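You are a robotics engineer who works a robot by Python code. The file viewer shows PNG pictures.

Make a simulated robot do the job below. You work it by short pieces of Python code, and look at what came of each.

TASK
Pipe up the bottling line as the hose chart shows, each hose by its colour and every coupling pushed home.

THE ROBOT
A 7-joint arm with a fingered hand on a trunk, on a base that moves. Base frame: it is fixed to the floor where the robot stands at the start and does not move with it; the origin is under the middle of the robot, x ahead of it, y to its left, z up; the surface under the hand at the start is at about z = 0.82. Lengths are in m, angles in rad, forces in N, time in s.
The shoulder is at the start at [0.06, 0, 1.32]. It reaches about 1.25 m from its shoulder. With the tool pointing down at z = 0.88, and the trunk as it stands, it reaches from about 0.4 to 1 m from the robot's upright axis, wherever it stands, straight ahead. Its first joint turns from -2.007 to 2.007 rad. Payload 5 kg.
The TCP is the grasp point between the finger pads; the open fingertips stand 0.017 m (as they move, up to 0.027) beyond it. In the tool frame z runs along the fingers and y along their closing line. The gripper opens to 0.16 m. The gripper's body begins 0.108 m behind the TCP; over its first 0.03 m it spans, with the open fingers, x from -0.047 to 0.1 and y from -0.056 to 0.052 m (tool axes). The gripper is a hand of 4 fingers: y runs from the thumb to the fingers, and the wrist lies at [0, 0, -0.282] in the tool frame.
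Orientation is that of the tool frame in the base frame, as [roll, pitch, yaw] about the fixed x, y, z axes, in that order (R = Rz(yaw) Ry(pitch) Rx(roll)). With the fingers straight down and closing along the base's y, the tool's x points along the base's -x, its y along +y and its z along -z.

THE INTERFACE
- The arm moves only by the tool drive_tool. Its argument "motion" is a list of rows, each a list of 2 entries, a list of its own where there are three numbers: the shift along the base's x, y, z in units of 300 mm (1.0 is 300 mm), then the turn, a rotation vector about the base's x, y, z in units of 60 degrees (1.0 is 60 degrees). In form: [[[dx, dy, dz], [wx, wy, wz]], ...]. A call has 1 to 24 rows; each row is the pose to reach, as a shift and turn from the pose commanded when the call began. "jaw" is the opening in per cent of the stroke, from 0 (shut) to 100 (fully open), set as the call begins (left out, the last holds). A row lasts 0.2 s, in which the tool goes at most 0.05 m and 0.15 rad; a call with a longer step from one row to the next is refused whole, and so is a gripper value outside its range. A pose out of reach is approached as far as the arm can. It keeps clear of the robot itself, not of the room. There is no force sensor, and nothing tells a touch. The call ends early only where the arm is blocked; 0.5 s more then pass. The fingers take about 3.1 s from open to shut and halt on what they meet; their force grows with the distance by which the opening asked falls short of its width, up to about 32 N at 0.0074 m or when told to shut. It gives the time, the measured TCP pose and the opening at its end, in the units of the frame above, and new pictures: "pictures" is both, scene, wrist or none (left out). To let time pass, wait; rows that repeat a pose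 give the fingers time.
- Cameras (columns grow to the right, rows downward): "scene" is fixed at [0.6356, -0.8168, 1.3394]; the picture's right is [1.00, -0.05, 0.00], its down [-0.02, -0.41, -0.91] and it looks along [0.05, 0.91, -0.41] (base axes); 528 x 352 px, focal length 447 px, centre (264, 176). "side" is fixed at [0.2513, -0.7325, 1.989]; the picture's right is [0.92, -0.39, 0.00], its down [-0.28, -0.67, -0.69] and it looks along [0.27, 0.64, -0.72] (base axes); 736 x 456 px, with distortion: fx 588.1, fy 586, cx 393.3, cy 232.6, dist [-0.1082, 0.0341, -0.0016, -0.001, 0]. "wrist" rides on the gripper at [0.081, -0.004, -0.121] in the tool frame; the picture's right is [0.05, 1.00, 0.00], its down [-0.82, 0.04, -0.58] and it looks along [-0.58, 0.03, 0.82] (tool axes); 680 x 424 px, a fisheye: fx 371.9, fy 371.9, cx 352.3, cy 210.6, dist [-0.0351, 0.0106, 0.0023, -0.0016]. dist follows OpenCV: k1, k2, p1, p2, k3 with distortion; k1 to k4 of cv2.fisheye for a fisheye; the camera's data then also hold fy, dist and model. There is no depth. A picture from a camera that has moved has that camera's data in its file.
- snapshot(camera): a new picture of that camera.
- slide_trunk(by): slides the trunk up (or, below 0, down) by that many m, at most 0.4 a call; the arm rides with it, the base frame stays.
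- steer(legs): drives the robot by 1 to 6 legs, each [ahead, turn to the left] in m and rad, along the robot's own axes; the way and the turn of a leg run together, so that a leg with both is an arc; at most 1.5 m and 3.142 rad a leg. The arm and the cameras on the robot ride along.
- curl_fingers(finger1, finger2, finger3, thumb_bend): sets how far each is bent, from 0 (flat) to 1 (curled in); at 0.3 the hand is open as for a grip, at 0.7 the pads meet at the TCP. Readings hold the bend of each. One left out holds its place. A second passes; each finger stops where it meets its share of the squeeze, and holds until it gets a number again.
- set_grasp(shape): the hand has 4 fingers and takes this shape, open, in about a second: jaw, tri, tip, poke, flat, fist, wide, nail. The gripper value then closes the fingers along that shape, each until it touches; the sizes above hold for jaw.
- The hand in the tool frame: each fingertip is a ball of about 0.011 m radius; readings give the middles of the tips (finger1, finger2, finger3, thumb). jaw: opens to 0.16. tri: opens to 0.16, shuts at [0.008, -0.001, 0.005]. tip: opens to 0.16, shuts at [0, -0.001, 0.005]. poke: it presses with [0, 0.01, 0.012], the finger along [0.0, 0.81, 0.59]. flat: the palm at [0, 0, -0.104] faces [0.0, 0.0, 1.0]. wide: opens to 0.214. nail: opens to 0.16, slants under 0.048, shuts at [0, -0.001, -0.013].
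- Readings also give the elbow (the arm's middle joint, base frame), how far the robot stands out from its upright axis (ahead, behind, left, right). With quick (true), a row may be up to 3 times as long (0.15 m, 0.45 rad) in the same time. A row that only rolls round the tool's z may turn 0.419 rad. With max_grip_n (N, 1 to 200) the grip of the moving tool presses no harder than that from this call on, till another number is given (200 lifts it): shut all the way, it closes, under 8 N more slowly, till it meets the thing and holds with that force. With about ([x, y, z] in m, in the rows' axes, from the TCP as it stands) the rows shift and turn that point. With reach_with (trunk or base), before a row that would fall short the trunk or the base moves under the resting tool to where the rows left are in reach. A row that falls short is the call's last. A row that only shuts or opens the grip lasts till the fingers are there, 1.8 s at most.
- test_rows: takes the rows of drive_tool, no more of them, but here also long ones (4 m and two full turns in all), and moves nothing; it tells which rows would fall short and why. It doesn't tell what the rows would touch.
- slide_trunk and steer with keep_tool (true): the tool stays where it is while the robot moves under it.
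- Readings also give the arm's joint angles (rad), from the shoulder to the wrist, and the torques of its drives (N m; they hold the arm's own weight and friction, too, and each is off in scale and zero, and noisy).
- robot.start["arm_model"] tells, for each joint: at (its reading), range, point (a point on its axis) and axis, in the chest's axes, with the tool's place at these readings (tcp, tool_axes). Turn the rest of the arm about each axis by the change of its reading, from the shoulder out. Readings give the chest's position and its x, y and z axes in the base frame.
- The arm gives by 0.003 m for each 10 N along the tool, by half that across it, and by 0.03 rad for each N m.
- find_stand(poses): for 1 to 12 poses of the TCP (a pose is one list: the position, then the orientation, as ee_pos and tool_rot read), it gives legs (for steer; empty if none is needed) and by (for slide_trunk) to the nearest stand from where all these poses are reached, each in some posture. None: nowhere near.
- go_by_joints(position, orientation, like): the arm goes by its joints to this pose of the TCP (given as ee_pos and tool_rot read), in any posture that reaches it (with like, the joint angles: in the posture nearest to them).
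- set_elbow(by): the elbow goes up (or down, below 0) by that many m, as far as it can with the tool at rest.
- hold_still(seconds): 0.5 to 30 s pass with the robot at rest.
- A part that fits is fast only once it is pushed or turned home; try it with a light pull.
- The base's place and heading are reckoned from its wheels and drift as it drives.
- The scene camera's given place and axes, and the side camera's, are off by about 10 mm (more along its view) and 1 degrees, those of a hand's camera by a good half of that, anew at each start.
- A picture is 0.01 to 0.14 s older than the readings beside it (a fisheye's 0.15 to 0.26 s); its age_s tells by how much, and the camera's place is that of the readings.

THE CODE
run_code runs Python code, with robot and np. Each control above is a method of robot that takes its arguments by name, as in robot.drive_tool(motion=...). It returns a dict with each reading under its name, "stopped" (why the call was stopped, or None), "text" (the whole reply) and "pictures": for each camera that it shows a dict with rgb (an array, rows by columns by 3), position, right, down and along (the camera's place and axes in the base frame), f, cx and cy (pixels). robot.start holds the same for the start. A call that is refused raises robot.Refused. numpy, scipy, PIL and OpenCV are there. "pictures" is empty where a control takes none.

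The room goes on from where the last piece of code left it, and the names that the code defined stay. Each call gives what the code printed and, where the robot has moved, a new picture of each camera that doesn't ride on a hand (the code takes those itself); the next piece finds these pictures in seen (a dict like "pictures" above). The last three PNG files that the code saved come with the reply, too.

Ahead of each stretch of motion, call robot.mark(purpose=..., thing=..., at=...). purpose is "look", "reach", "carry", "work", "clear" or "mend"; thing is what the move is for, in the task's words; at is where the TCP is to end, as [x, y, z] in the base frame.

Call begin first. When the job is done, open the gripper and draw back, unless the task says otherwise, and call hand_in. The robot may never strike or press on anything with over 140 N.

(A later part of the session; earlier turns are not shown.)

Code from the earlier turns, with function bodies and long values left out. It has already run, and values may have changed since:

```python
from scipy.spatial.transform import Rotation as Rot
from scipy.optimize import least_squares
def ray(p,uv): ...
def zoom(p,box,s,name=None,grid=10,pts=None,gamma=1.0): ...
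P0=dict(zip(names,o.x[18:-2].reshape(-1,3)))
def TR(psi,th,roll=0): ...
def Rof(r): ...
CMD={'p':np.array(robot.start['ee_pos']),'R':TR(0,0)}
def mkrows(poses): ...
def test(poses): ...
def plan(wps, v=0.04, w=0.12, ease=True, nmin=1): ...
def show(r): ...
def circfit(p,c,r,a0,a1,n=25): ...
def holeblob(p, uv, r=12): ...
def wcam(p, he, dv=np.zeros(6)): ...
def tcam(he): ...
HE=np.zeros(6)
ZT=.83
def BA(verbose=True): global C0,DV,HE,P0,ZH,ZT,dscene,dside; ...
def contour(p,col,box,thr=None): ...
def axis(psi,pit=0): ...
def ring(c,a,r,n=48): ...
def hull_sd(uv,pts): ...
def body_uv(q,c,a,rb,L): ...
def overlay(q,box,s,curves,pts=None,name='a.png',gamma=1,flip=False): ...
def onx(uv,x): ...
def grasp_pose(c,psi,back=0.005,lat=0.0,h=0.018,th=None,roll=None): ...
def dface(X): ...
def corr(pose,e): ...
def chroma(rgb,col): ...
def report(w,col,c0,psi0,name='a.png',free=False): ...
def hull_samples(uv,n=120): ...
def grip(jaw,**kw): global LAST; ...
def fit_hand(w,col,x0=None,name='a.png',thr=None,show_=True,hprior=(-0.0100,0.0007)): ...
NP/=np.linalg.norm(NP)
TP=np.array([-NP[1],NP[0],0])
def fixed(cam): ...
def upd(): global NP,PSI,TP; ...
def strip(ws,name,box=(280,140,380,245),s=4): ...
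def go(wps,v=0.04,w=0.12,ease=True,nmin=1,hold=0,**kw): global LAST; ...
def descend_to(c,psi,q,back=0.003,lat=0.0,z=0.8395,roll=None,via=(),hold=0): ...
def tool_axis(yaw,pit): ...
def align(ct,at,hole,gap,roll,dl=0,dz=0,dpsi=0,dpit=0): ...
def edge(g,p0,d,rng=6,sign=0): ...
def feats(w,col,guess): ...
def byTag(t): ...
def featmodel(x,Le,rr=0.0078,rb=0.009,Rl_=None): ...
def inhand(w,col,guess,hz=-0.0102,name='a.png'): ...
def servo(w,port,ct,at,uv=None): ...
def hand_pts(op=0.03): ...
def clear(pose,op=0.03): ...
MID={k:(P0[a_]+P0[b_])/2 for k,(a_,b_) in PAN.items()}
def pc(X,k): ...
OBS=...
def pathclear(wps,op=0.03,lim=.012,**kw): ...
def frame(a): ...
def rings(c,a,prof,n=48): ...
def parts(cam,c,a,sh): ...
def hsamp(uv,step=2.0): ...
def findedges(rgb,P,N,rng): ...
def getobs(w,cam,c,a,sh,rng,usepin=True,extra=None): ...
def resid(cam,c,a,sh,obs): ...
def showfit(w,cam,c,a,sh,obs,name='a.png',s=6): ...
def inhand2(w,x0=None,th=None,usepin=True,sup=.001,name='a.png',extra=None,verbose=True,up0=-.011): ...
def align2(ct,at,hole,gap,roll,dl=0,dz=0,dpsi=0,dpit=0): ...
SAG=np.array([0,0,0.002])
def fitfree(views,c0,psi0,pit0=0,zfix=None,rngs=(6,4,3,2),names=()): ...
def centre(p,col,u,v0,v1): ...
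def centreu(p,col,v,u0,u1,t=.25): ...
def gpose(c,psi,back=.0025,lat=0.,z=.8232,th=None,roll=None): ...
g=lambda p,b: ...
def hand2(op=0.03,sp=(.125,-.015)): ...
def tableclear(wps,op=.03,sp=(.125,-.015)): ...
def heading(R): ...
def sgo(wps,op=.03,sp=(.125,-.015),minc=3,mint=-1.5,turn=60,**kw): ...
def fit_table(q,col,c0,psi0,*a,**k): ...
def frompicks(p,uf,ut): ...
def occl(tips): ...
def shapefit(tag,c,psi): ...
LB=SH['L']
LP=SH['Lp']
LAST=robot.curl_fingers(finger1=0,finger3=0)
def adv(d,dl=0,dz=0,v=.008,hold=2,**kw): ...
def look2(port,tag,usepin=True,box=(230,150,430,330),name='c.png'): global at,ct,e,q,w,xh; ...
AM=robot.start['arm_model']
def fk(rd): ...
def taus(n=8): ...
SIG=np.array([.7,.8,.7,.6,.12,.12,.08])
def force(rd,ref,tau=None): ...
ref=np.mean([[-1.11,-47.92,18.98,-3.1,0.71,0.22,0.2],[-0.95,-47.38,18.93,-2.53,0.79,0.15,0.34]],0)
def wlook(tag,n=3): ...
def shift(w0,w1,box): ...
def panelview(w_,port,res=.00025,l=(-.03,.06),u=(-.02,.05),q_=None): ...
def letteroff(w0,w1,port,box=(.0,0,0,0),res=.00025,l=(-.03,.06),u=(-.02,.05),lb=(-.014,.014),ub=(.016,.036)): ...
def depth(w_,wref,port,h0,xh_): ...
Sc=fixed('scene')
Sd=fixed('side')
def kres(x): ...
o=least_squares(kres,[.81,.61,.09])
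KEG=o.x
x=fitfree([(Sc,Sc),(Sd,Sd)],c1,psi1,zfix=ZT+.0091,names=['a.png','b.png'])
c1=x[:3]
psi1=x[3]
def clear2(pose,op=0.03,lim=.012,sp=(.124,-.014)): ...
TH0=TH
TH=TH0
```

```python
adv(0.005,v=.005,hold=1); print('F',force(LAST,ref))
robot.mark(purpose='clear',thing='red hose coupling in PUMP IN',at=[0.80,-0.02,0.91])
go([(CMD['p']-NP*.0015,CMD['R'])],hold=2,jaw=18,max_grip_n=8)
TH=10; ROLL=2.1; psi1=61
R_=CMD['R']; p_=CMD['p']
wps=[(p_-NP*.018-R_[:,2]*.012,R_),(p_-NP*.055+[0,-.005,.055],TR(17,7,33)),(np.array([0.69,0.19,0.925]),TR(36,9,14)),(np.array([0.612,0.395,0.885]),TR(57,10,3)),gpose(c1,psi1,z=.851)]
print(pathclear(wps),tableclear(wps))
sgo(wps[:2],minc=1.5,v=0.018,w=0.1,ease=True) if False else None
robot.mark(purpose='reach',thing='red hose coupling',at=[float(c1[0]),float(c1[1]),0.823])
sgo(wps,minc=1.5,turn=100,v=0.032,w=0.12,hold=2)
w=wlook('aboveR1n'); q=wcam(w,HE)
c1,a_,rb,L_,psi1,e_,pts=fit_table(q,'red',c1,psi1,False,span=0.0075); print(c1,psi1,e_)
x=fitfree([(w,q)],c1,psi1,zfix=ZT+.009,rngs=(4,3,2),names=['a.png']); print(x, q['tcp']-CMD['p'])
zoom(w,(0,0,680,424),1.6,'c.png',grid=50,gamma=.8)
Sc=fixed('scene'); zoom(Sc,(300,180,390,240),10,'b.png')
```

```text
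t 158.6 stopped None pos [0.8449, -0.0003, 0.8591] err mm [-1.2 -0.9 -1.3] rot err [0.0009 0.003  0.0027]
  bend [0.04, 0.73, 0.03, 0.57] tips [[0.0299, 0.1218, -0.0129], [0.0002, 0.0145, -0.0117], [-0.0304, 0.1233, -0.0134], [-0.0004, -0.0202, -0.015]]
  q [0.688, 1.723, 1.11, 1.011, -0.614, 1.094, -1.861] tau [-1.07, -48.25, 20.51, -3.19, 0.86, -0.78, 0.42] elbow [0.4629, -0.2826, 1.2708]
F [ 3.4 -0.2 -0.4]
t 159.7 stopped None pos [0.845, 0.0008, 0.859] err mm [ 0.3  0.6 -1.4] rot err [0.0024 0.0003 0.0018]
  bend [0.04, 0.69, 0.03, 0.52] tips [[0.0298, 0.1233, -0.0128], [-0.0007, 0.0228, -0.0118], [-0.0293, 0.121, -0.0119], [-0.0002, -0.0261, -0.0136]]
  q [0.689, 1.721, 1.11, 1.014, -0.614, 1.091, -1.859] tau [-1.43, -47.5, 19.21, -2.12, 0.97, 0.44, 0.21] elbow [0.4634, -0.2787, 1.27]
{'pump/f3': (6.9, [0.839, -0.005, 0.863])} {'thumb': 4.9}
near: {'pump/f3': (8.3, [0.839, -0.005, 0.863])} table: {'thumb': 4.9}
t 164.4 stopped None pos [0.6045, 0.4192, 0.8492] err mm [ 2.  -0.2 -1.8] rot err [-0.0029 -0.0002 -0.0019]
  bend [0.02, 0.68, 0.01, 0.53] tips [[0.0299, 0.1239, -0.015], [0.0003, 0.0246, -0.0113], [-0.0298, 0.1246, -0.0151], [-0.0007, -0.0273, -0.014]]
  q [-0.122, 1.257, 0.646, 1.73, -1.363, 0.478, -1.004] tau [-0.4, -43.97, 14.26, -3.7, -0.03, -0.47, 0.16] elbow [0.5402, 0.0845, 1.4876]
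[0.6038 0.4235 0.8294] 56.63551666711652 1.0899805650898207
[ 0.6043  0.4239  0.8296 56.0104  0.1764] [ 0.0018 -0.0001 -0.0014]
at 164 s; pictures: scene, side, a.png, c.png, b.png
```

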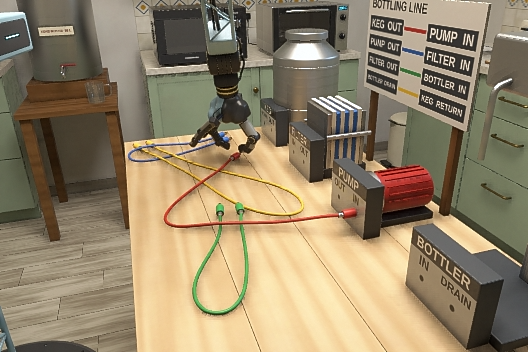

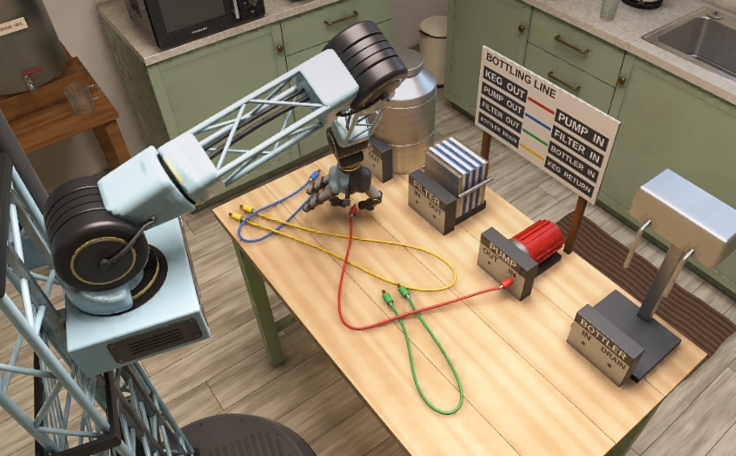

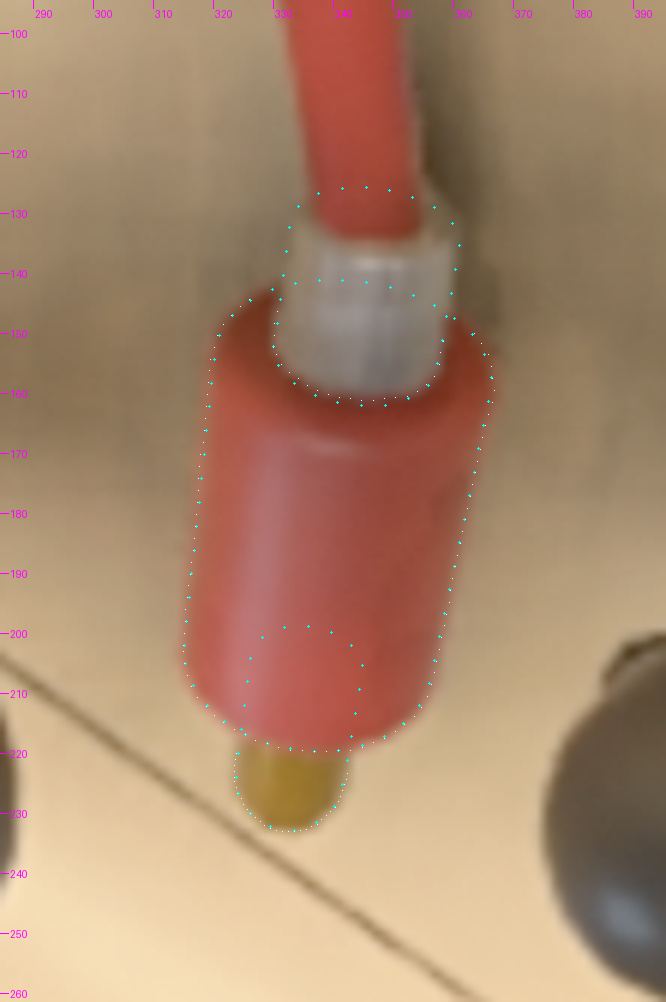

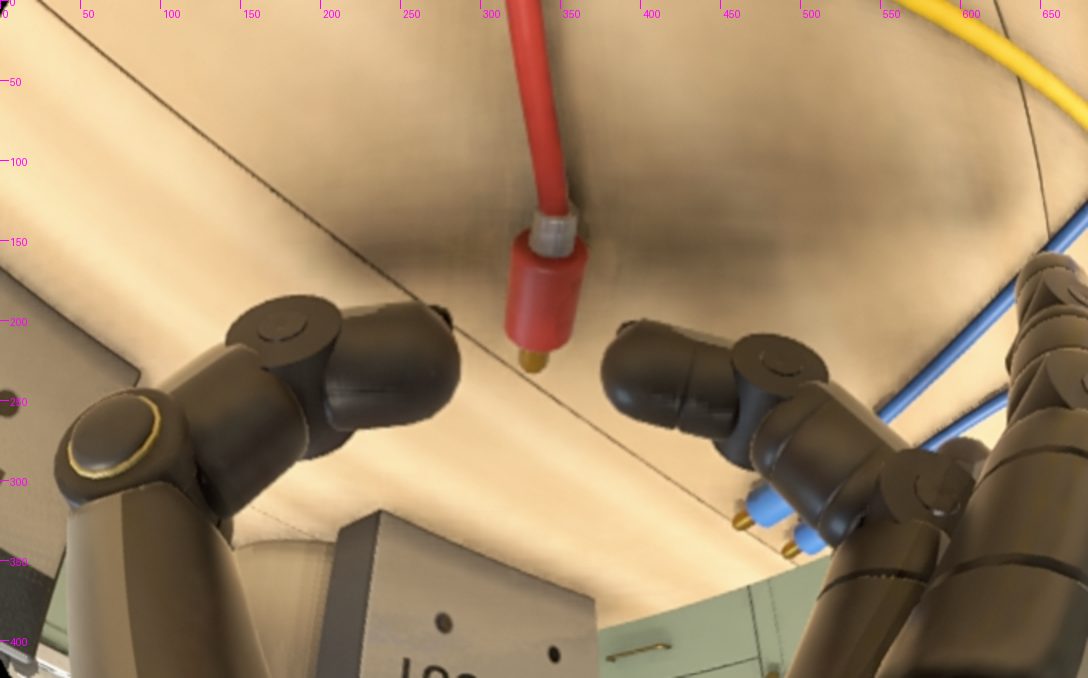

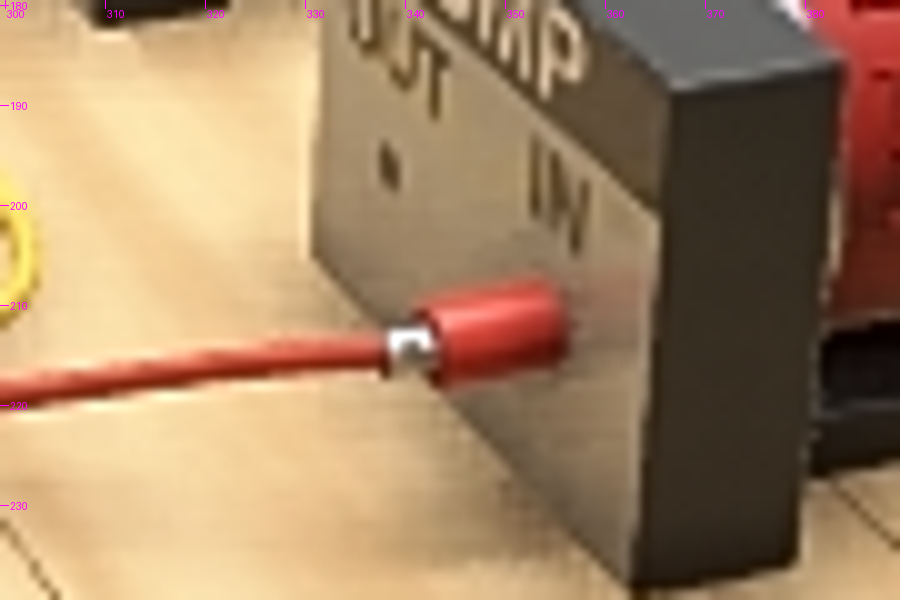

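```python
def pick(c,psi,q,z=.8226,back=.003,via=(),mint=-2.5,force_=8):
    e=q['tcp']-CMD['p']; e[2]=0; wps=[]
    for la,zz in list(via)+[(0,z)]:
        p,R=gpose(c,psi,back=back,lat=la,z=zz); wps.append((p-e,R))
    sgo(wps,v=0.012,hold=1,mint=mint)
    w=wlook('at'); 
    grip(0,max_grip_n=force_); return w
c1=x[:3]; psi1=x[3]
w0=pick(c1,psi1,q)
robot.mark(purpose='carry',thing='red hose coupling to KEG OUT',at=[0.703,0.551,0.86])
go([(CMD['p']+[0,0,.018],TR(psi1,10,4)),(CMD['p']+[0.002,0.004,.055],TR(psi1-2,10,8))],v=0.012,w=0.06)
go([(np.array([0.605,0.44,0.93]),TR(46,8,10))],v=0.014,w=0.06,hold=2,max_grip_n=22)
w=wlook('liftR1n')
inhand2(w0,x0=[.001,-.001,.009,0,0],sup=.001,name=None)
ct,at,xh=inhand2(w,x0=[.001,-.001,.009,0,0],sup=.001,name=None)
zoom(w,(200,130,470,360),4.5,'c.png',grid=20,gamma=.6)
Sc=fixed('scene'); zoom(Sc,(140,110,380,260),5,'a.png',grid=20)
```

```text
near: {} table: {'f2': 2.0, 'thumb': -0.2, 'f1': 3.4}
t 165.7 stopped None pos [0.6008, 0.4242, 0.8216] err mm [ 0.4 -0.3 -1. ] rot err [-0.0034  0.0028  0.0046]
  bend [0.02, 0.68, 0.01, 0.53] tips [[0.0299, 0.1239, -0.015], [0.0003, 0.0246, -0.0113], [-0.0298, 0.1246, -0.0151], [-0.0007, -0.0273, -0.014]]
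  q [-0.173, 1.286, 0.593, 1.7, -1.4, 0.44, -0.867] tau [-0.62, -44.31, 13.36, -4.04, -0.09, -0.64, 0.3] elbow [0.5389, 0.1083, 1.4707]
t 167.0 stopped None pos [0.6008, 0.4244, 0.8213] err mm [ 0.4 -0.1 -1.3] rot err [-0.0034  0.0028  0.0046]
  bend [0.04, 0.72, 0.05, 0.56] tips [[0.0304, 0.1213, -0.0107], [-0.0003, 0.0167, -0.0133], [-0.0296, 0.12, -0.0114], [0.0, -0.021, -0.0141]]
  q [-0.175, 1.286, 0.593, 1.7, -1.4, 0.44, -0.867] tau [-0.1, -43.96, 13.08, -4.86, -0.07, -0.51, 0.31] elbow [0.5389, 0.1083, 1.4707]
  width 0.0153
t 168.6 stopped None pos [0.6041, 0.4297, 0.8758] err mm [ 1.7  1.2 -1.8] rot err [-0.0049 -0.0002  0.0039]
  bend [0.25, 0.72, 0.24, 0.57] tips [[0.0295, 0.0976, 0.0036], [0.0002, 0.0165, -0.0121], [-0.0293, 0.0977, 0.0031], [0.0, -0.021, -0.0141]]
  q [-0.047, 1.267, 0.742, 1.723, -1.237, 0.518, -1.035] tau [-0.69, -43.56, 16.72, -4.37, 0.01, -0.5, 0.33] elbow [0.5419, 0.0516, 1.4835]
t 170.1 stopped None pos [0.6061, 0.4397, 0.9274] err mm [ 1.1 -0.3 -2.6] rot err [-0.0022  0.0013  0.0051]
  bend [0.26, 0.73, 0.27, 0.57] tips [[0.0301, 0.0953, 0.004], [-0.0002, 0.0149, -0.013], [-0.0305, 0.095, 0.004], [0.0003, -0.0194, -0.015]]
  q [-0.031, 1.206, 0.798, 1.726, -1.115, 0.585, -0.983] tau [-0.96, -41.22, 17.46, -5.46, 0.12, -0.49, 0.29] elbow [0.5343, 0.0463, 1.5133]
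in hand fwd,left,up [-2.  -2.8 10. ] yaw -0.1 pitch 0.5 tip [28.2 -2.9 10.2] res 0.19 [103, 31, 32]
in hand fwd,left,up [-1.2 -1.2 10.3] yaw 2.5 pitch 3.6 tip [28.9  0.1 12.2] res 0.20 [41, 34, 31]
at 170 s; pictures: scene, side, c.png, a.png
```

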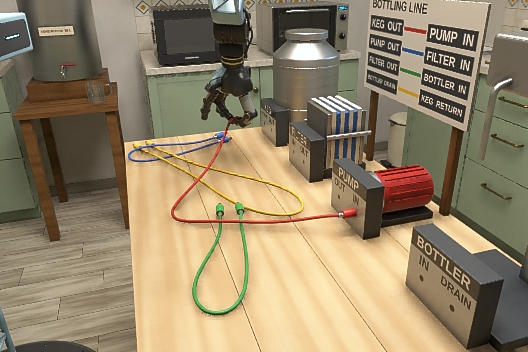

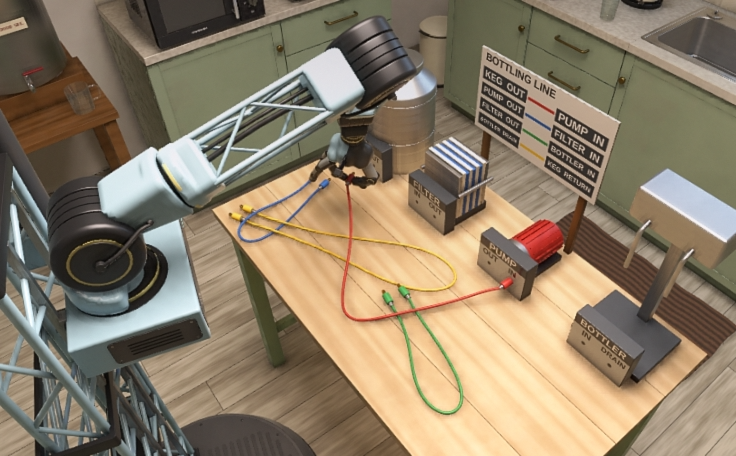

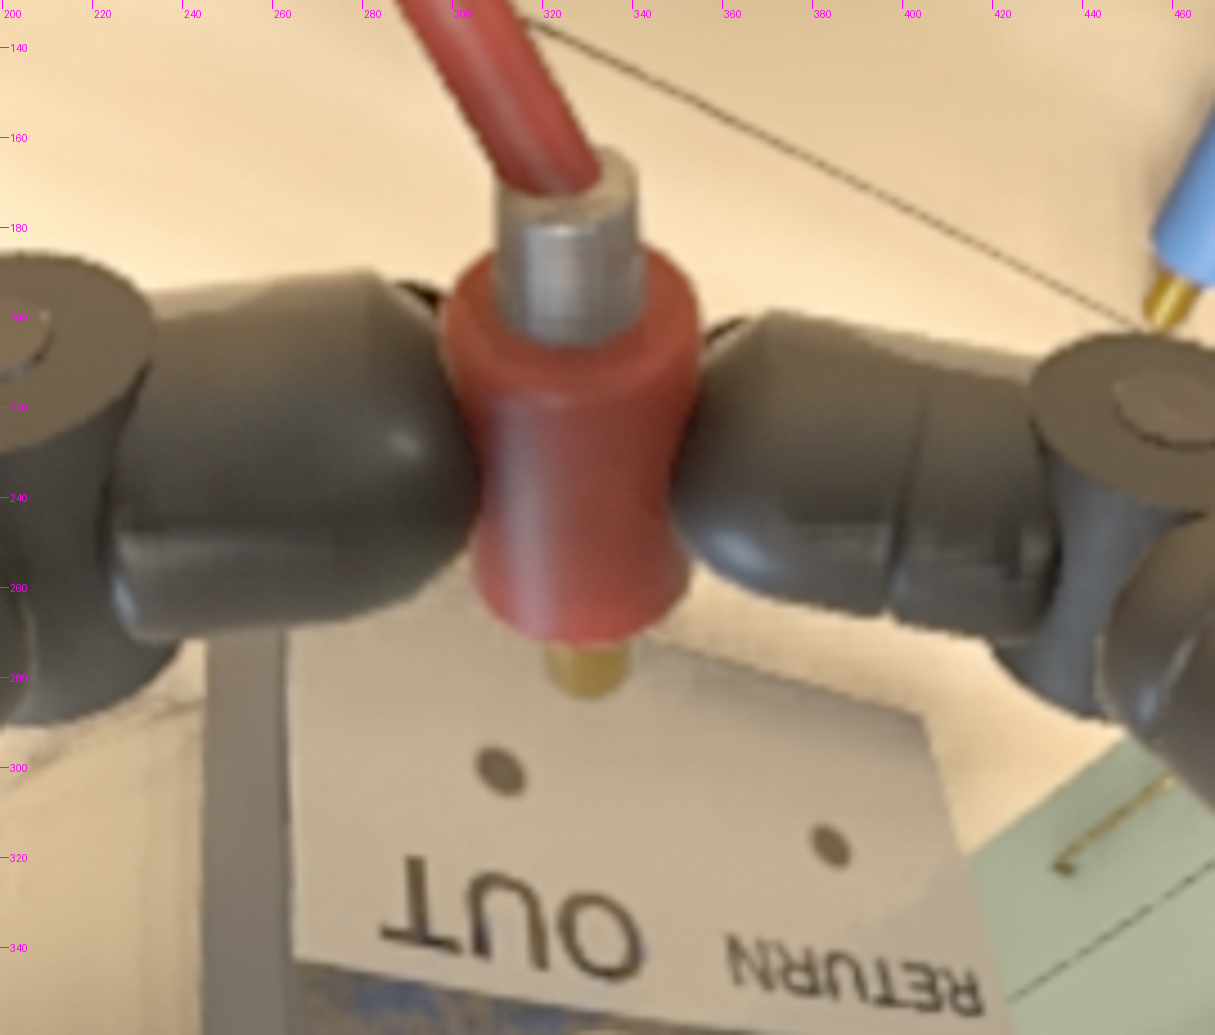

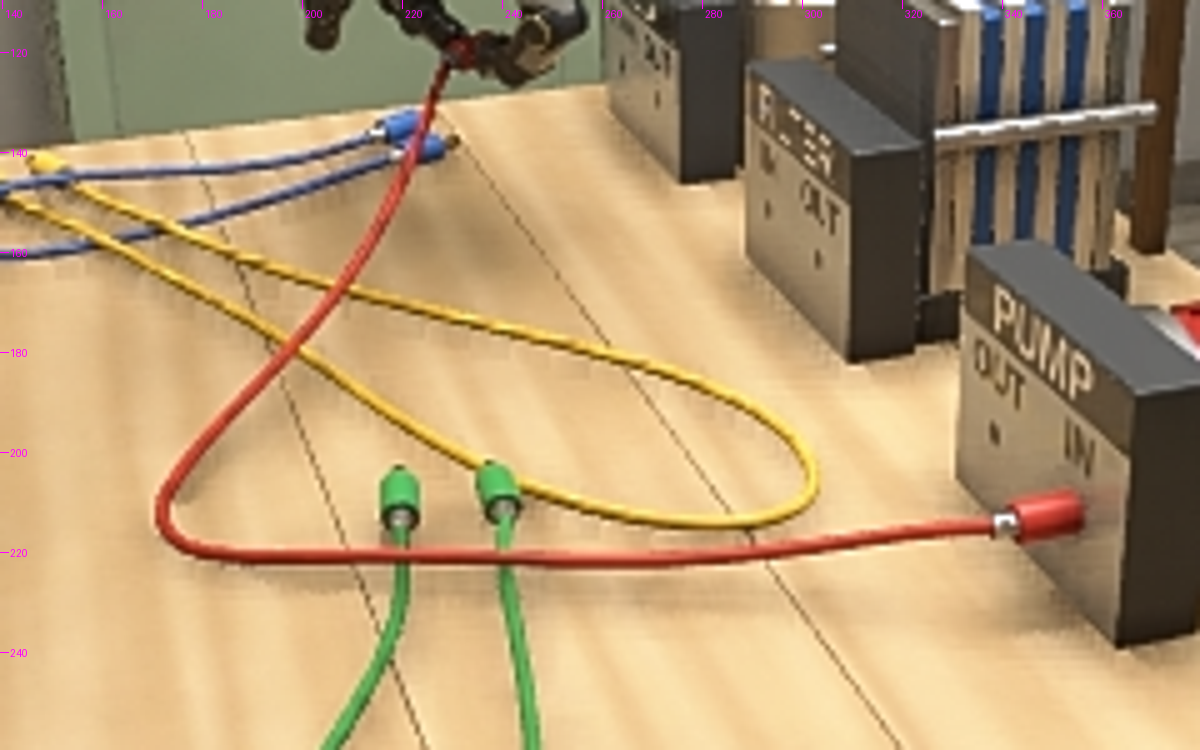

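```python
pA=align2(ct,at,P0['keg_out'],0.04,24)
wps=[(np.array([0.62,0.50,0.915]),TR(28,8,16)),(pA[0]+SAG*.7,pA[1])]
sgo(wps,op=.011,sp=(.095,.005),v=0.014,w=0.06,hold=2)
w=wlook('keg24'); ct,at,xh=inhand2(w,xh,sup=.001,name=None)
zoom(w,(200,130,470,360),4.5,'c.png',grid=20,gamma=.6)
Sc=fixed('scene'); zoom(Sc,(140,110,380,260),5,'a.png',grid=20)
for ro in (38,42,46,50): print(ro,clear2(align2(ct,at,P0['keg_out'],-LP-.001,ro),op=.011,sp=(.124,-.0145),lim=.01))
```

```text
t 173.2 stopped None pos [0.6502, 0.536, 0.8548] err mm [-0.4  0.1 -2.2] rot err [ 0.0023 -0.0022  0.0026]
  bend [0.26, 0.73, 0.27, 0.57] tips [[0.0304, 0.0951, 0.0043], [-0.0002, 0.0149, -0.013], [-0.0309, 0.0946, 0.0048], [0.0003, -0.0194, -0.015]]
  q [-0.143, 1.375, 0.724, 1.489, -1.0, 0.356, -0.55] tau [-0.71, -46.59, 17.58, -5.41, 0.24, -0.99, 0.21] elbow [0.5455, 0.0999, 1.4287]
in hand fwd,left,up [-1.1 -1.2 10. ] yaw 2.2 pitch 3.4 tip [29.  -0.  11.8] res 0.20 [40, 33, 31]
38 {'keg/f2': 0.7, 'keg/f3': -4.7, 'keg/thumb': 1.4, 'kegbody/f3': -2.9}
42 {'keg/f2': 0.7, 'keg/f3': 1.6, 'keg/thumb': 1.4, 'kegbody/f3': -3.4}
46 {'keg/f2': 0.7, 'keg/f3': 7.5, 'keg/thumb': 1.4, 'kegbody/f3': -4.1}
50 {'keg/f2': 0.7, 'keg/f3': 4.8, 'keg/thumb': 1.4, 'fil/body': 3.9, 'kegbody/f3': -4.7}
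at 174 s; pictures: scene, side, c.png, a.png
```

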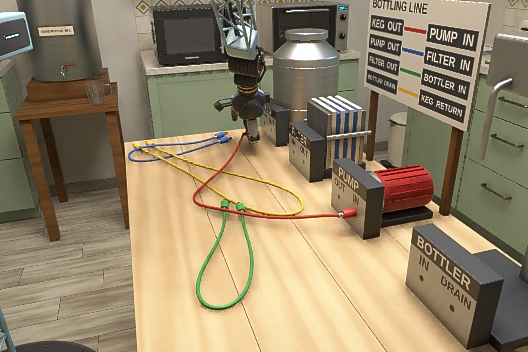

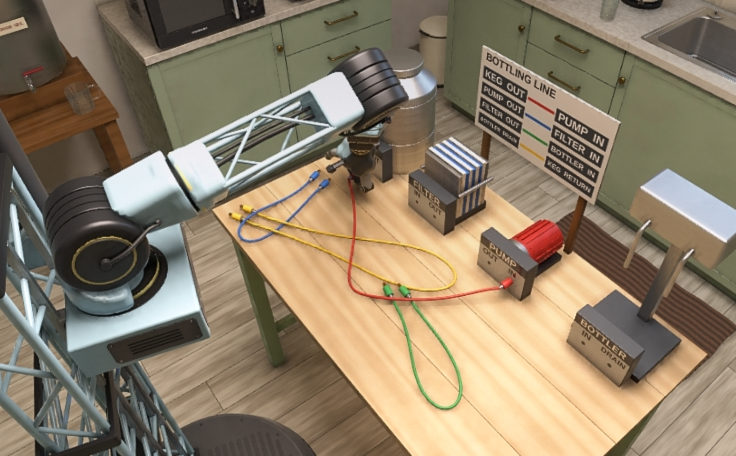

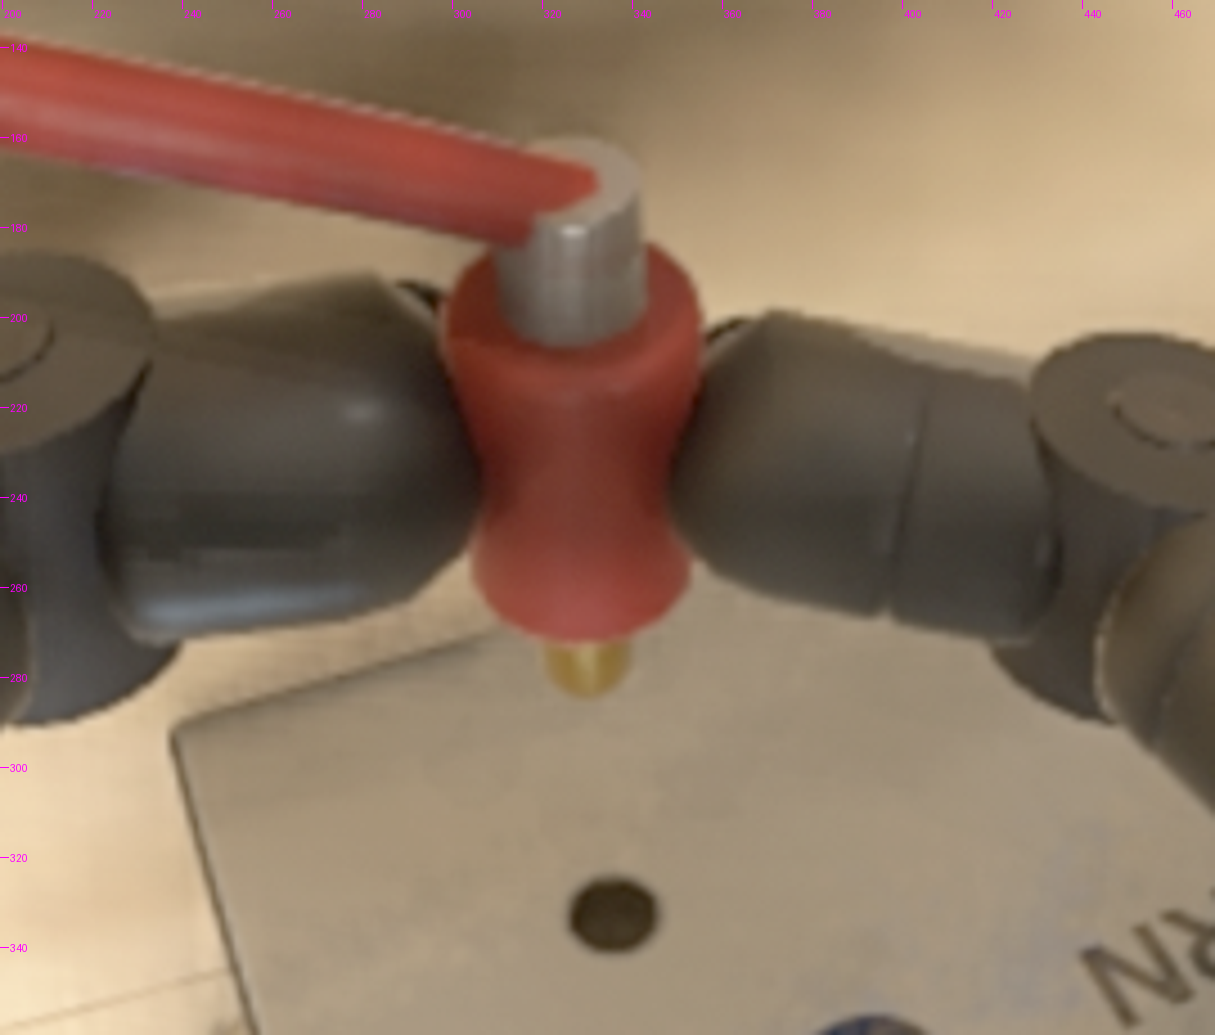

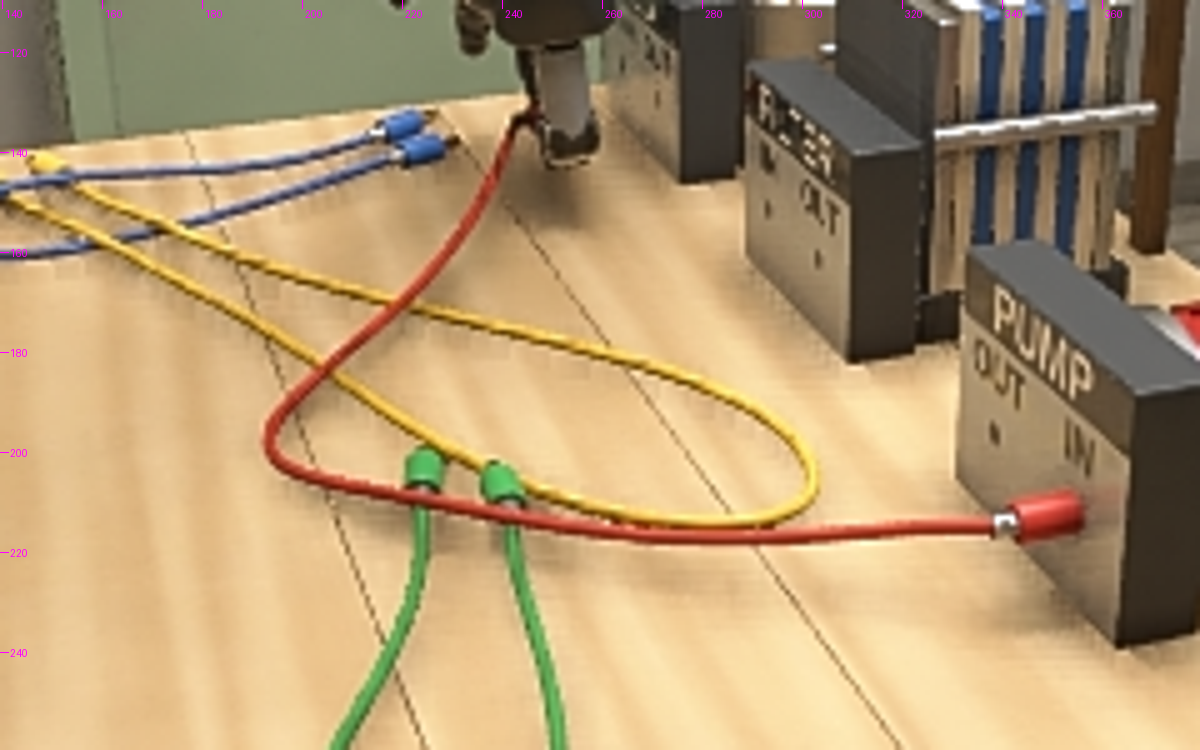

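```python
RO=43; atn=TR(0,TH).T@axis(.5,.6)
pF=align2(ct,atn,P0['keg_out'],-LP,RO); print(clear2(pF,op=.011,sp=(.124,-.0145),lim=.012))
def tippose(R,port,gap): return P0[port]-NP*gap-R@(ct+at*(LB/2+LP)),R
pA=tippose(pF[1],'keg_out',.024)
sgo([(pA[0]+SAG*.8,pA[1])],op=.011,sp=(.095,.005),v=0.012,w=0.06)
LAST=robot.curl_fingers(finger1=0,finger3=0); show(LAST)
w=wlook('keg43'); ct,at,xh=inhand2(w,xh,sup=.001,name=None)
e,a,q=servo(w,'keg_out',ct,at)
zoom(w,(200,130,470,360),4.5,'c.png',grid=20,gamma=.6)
```

```text
{'keg/f2': 3.5, 'keg/f3': 4.9, 'keg/thumb': 2.1, 'kegbody/f3': 2.0}
near: {'keg/f3': (10.5, [0.666, 0.543, 0.858])} table: {'thumb': 5.0}
t 175.4 stopped None pos [0.6663, 0.5429, 0.8564] err mm [ 0.4  0.1 -1.5] rot err [ 0.0004 -0.0021  0.0001]
  bend [0.26, 0.73, 0.27, 0.57] tips [[0.0304, 0.0951, 0.0043], [-0.0002, 0.0149, -0.013], [-0.0309, 0.0946, 0.0048], [0.0003, -0.0194, -0.015]]
  q [0.11, 1.614, 0.974, 1.487, -1.004, 0.255, -0.857] tau [-0.55, -42.34, 22.26, -1.66, 0.26, -1.43, 0.32] elbow [0.5597, -0.0166, 1.3184]
t 176.3 stopped None pos [0.6661, 0.5428, 0.8561] err mm [ 0.2  0.  -1.8] rot err [ 0.0001 -0.0002 -0.0019]
  bend [0.05, 0.73, 0.05, 0.57] tips [[0.0305, 0.1217, -0.0118], [0.0001, 0.0147, -0.012], [-0.0299, 0.121, -0.0122], [0.0003, -0.0194, -0.015]]
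  q [0.112, 1.614, 0.974, 1.489, -1.004, 0.255, -0.857] tau [-0.23, -43.13, 21.43, -2.39, 0.3, -1.32, 0.32] elbow [0.5583, -0.019, 1.3216]
in hand fwd,left,up [-1.5 -1.1 10. ] yaw 2.2 pitch 3.0 tip [28.7  0.1 11.5] res 0.21 [42, 33, 31]
hole px [332.8668 310.684 ] vs map mm [-0.3  1.5] | tip: gap 24.2 left -0.3 up -1.3 | yaw -0.5 pitch 2.9
at 176 s; pictures: scene, side, c.png
```

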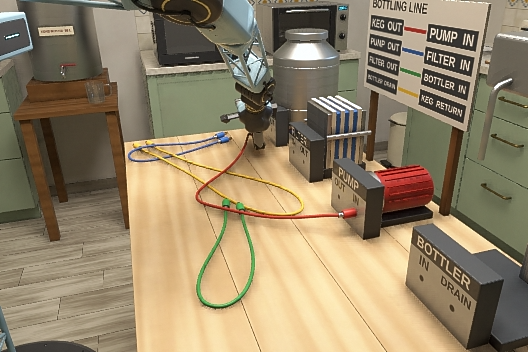

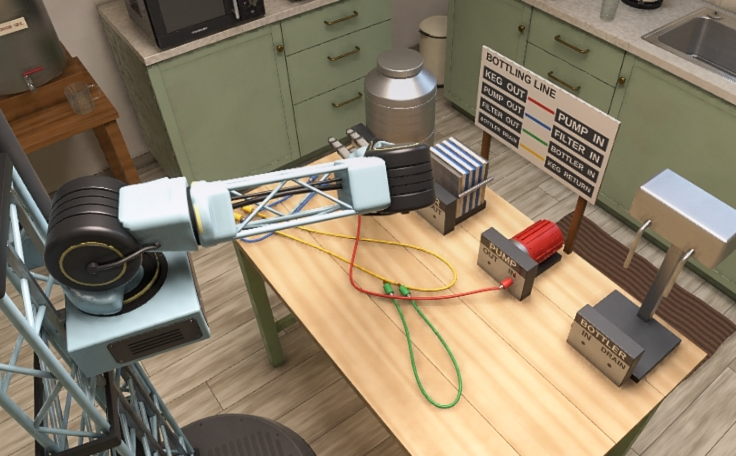

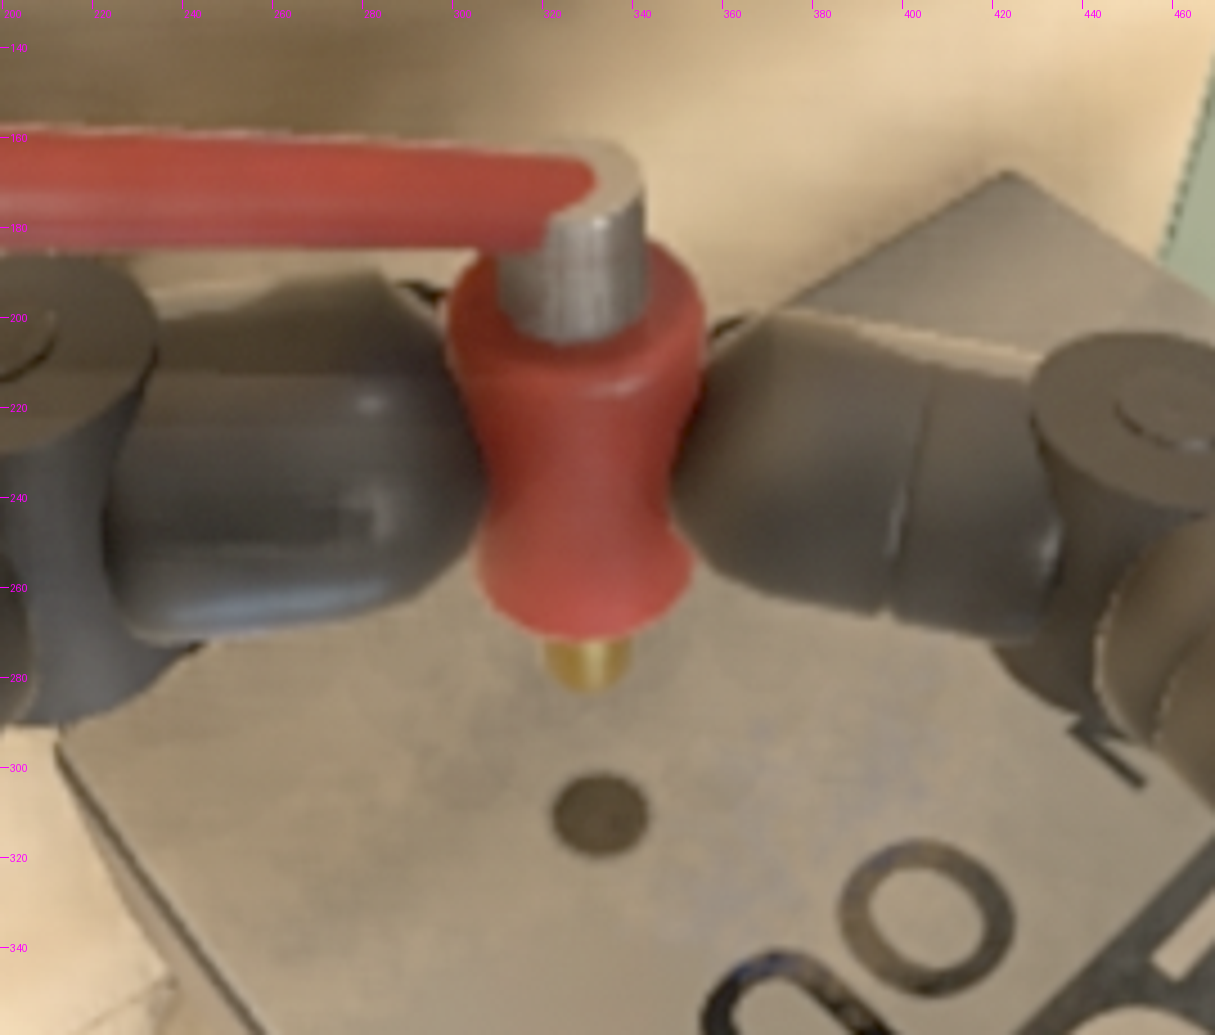

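```python
robot.mark(purpose='work',thing='red hose coupling into KEG OUT',at=[float(k) for k in pF[0]])
wref=w; hseen=q['tcp']+q['Rtool']@(ct+at*(LB/2+LP))-e-P0['keg_out']; h0=np.array([hseen@TP,hseen[2]])
adv(0.021,dl=-.0001,dz=.0017)
look2('keg_out','kgap3'); ref=np.array(LAST['joint torques']); depth(w,wref,'keg_out',h0,xh)
```

```text
t 177.6 stopped None pos [0.6863, 0.5477, 0.8574] err mm [ 0.1 -0.3 -2.2] rot err [ 0.0001 -0.0002 -0.0019]
  bend [0.01, 0.73, 0.02, 0.57] tips [[0.0296, 0.1252, -0.0152], [0.0001, 0.0147, -0.012], [-0.0299, 0.1244, -0.0143], [-0.0005, -0.0193, -0.0142]]
  q [0.115, 1.662, 1.031, 1.421, -1.018, 0.325, -0.892] tau [-1.89, -43.95, 21.66, -1.28, 0.21, -1.41, 0.25] elbow [0.557, -0.0192, 1.3001]
in hand fwd,left,up [-1.8 -1.1 10.4] yaw 1.8 pitch 3.5 tip [28.3 -0.2 12.2] res 0.22 [41, 34, 31]
by map: gap 3.6 left -1.0 up 1.4
body front to panel 17.9 mm (ray shift -1.6, match 0.94)
at 178 s; pictures: scene, side, c.png
```

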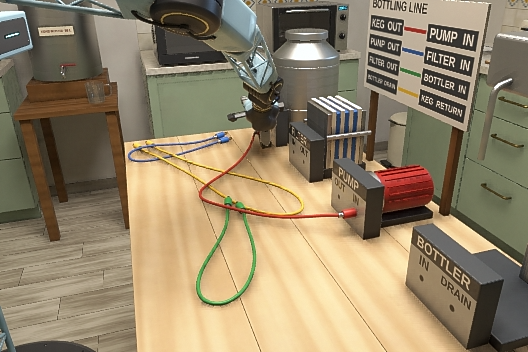

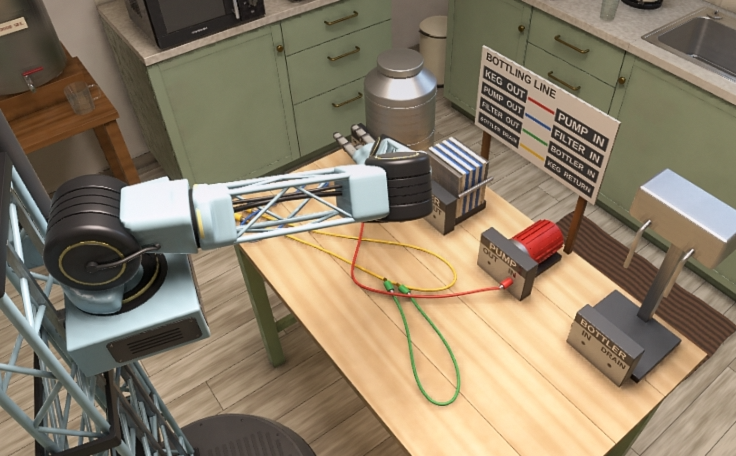

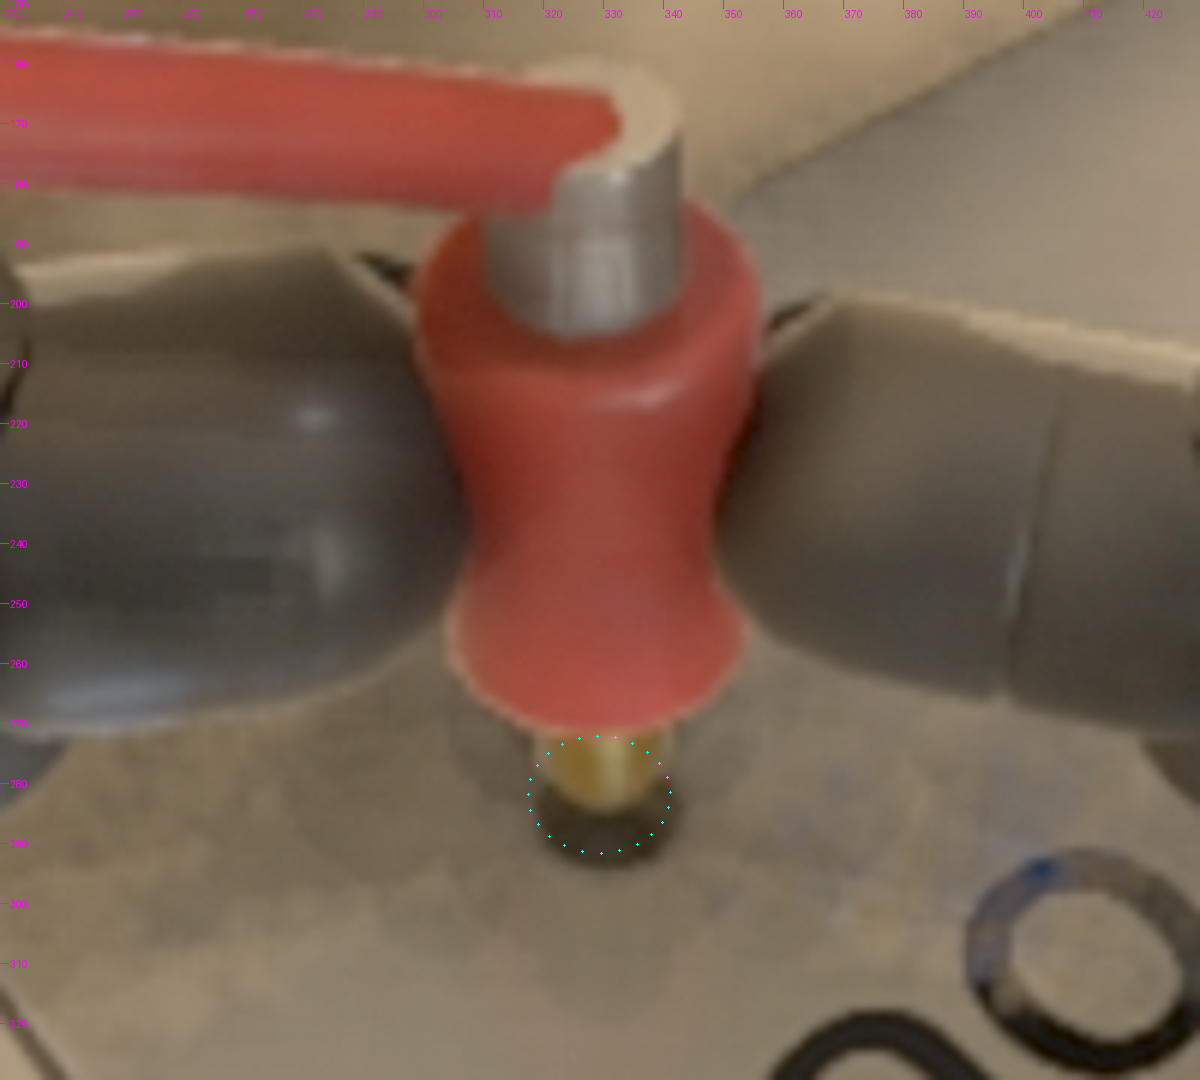

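```python
adv(0.011,dz=.0003,v=.003,hold=1)
F=force(LAST,ref); print('F',F)
if 1<F[0]<8 and np.abs(F[1:]).max()<4:
    adv(0.0115,dz=.0008,v=.003); print('F',force(LAST,ref))
look2('keg_out','kin',usepin=False); depth(w,wref,'keg_out',h0,xh)
```

```text
t 178.9 stopped None pos [0.6962, 0.5501, 0.8589] err mm [-0.7 -0.6 -1. ] rot err [ 0.0001 -0.0002 -0.0019]
  bend [0.01, 0.73, 0.02, 0.57] tips [[0.0296, 0.1252, -0.0152], [0.0001, 0.0147, -0.012], [-0.0299, 0.1244, -0.0143], [0.0002, -0.0207, -0.0156]]
  q [0.113, 1.674, 1.051, 1.393, -1.009, 0.349, -0.916] tau [-0.62, -46.31, 22.92, -2.12, 0.14, -2.07, 0.35] elbow [0.5548, -0.0195, 1.2943]
F [ 1.6 -0.7  2.3]
t 180.4 stopped None pos [0.7042, 0.5518, 0.8586] err mm [-3.8 -1.8 -2.1] rot err [ 0.0007  0.0029 -0.0038]
  bend [0.01, 0.73, 0.02, 0.57] tips [[0.0296, 0.1252, -0.0152], [0.0001, 0.0147, -0.012], [-0.0299, 0.1244, -0.0143], [0.0002, -0.0207, -0.0156]]
  q [0.108, 1.688, 1.068, 1.363, -0.998, 0.374, -0.937] tau [2.21, -51.69, 27.23, -6.21, -0.14, -4.69, 0.38] elbow [0.5545, -0.0172, 1.2885]
F [10.4  0.8  5.5]
in hand fwd,left,up [-2.7 -1.3 10.7] yaw 1.1 pitch 2.8 tip [27.5 -0.7 12.2] res 0.19 [44, 0, 32]
by map: gap -13.1 left -1.3 up 2.2
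body front to panel 2.3 mm (ray shift -1.1, match 0.63)
at 180 s; pictures: scene, side, c.png
```

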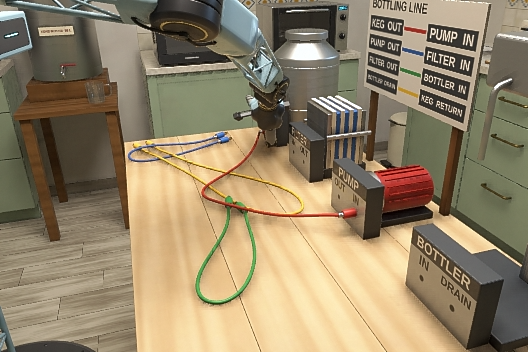

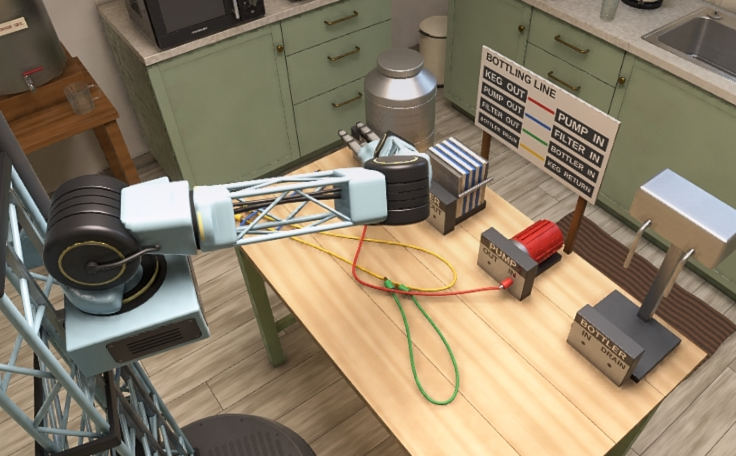

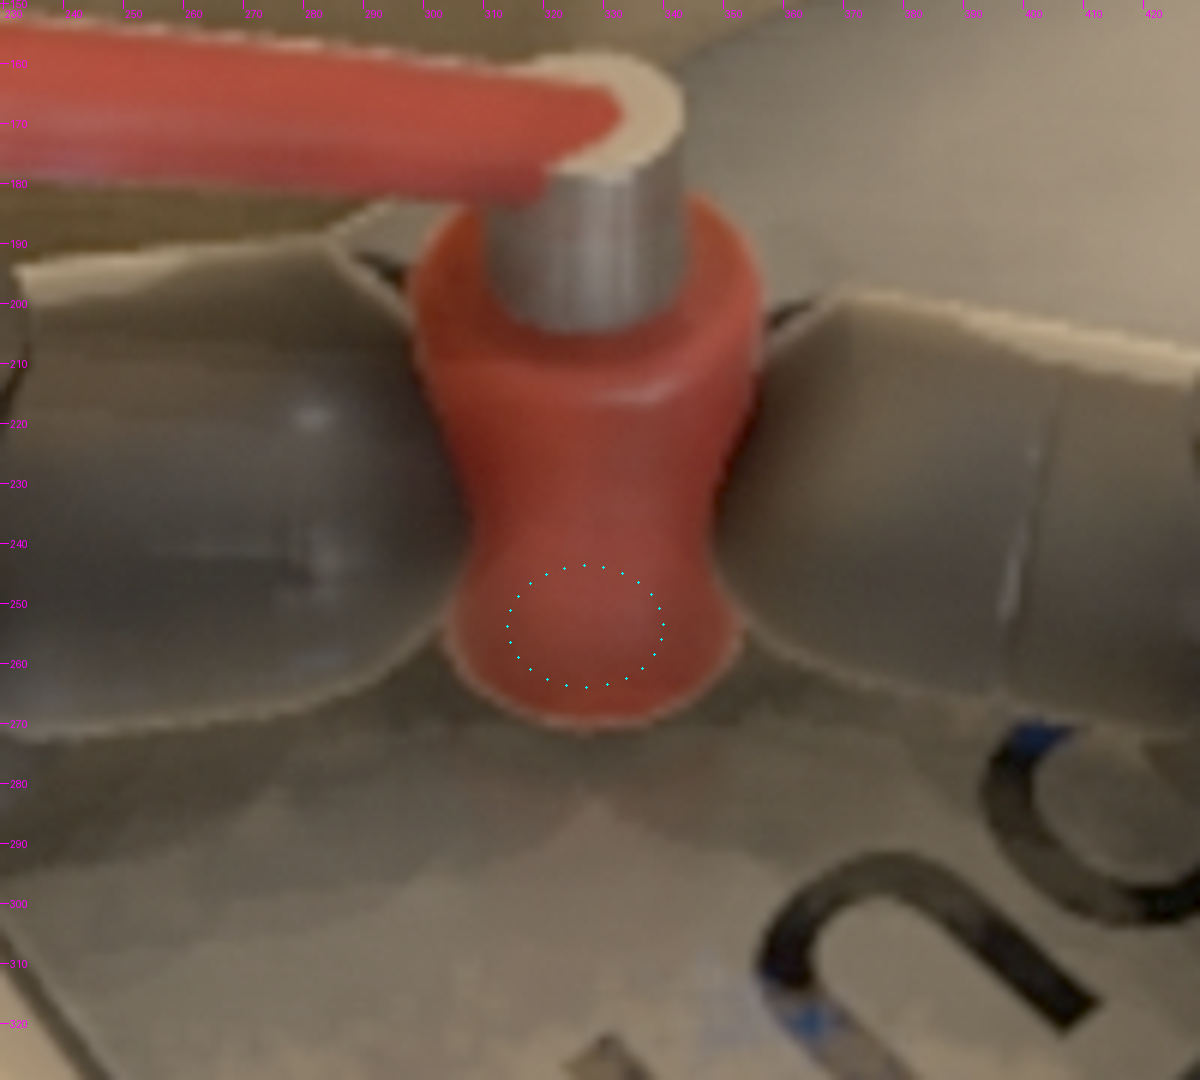

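```python
def wrench(rd,ref):
    qj=np.array(rd['joint angles'])-AM['at']; R=np.eye(3); t=np.zeros(3); ax=[]
    for i in range(7):
        a=R@np.array(AM['axis'][i]); ax.append(a); R=Rot.from_rotvec(a/np.linalg.norm(a)*qj[i]).as_matrix()@R
    J=np.hstack([fk(rd)[1],np.array(ax)]); d=np.array(rd['joint torques'])-ref
    x=np.linalg.lstsq(np.vstack([J/SIG[:,None],np.c_[np.zeros((3,3)),np.eye(3)/.8]]),np.r_[d/SIG,0,0,0],rcond=None)[0]; B=np.array([NP,TP,[0,0,1]])
    return np.round(B@x[:3],1),np.round(B@x[3:],2)
print(wrench(LAST,ref))
wprev=w
adv(0.0025,dz=-.001,v=.003); print('F',force(LAST,ref),wrench(LAST,ref))
look2('keg_out','kin2',usepin=False); depth(w,wref,'keg_out',h0,xh)
print('panel shift px',shift(wprev,w,(350,285,420,328)),'plug',shift(wprev,w,(305,170,350,215)))
```

```text
(array([ 6.9, -0.6,  6.4]), array([ 0.01, -0.71, -0.8 ]))
t 181.1 stopped None pos [0.7086, 0.5535, 0.8585] err mm [-1.8 -0.8 -1.2] rot err [ 0.0008  0.002  -0.0028]
  bend [0.01, 0.73, 0.02, 0.57] tips [[0.0296, 0.1252, -0.0152], [0.0001, 0.0147, -0.012], [-0.0299, 0.1244, -0.0143], [0.0, -0.0189, -0.0153]]
  q [0.106, 1.693, 1.075, 1.351, -0.995, 0.382, -0.946] tau [1.87, -49.45, 24.88, -5.4, -0.17, -3.72, 0.2] elbow [0.5538, -0.015, 1.2885]
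F [ 8.1 -0.2  3. ] (array([ 5.6, -1.6,  3.7]), array([ 0.25, -0.53, -0.36]))
in hand fwd,left,up [-2.4 -1.  10.6] yaw 1.8 pitch 3.4 tip [27.8 -0.1 12.4] res 0.19 [40, 0, 31]
by map: gap -17.7 left -1.3 up 2.4
body front to panel -1.0 mm (ray shift 0.9, match 0.52)
panel shift px [ 1.66 -4.04] plug [-0.1  -0.13]
at 181 s; pictures: scene, side, c.png
```

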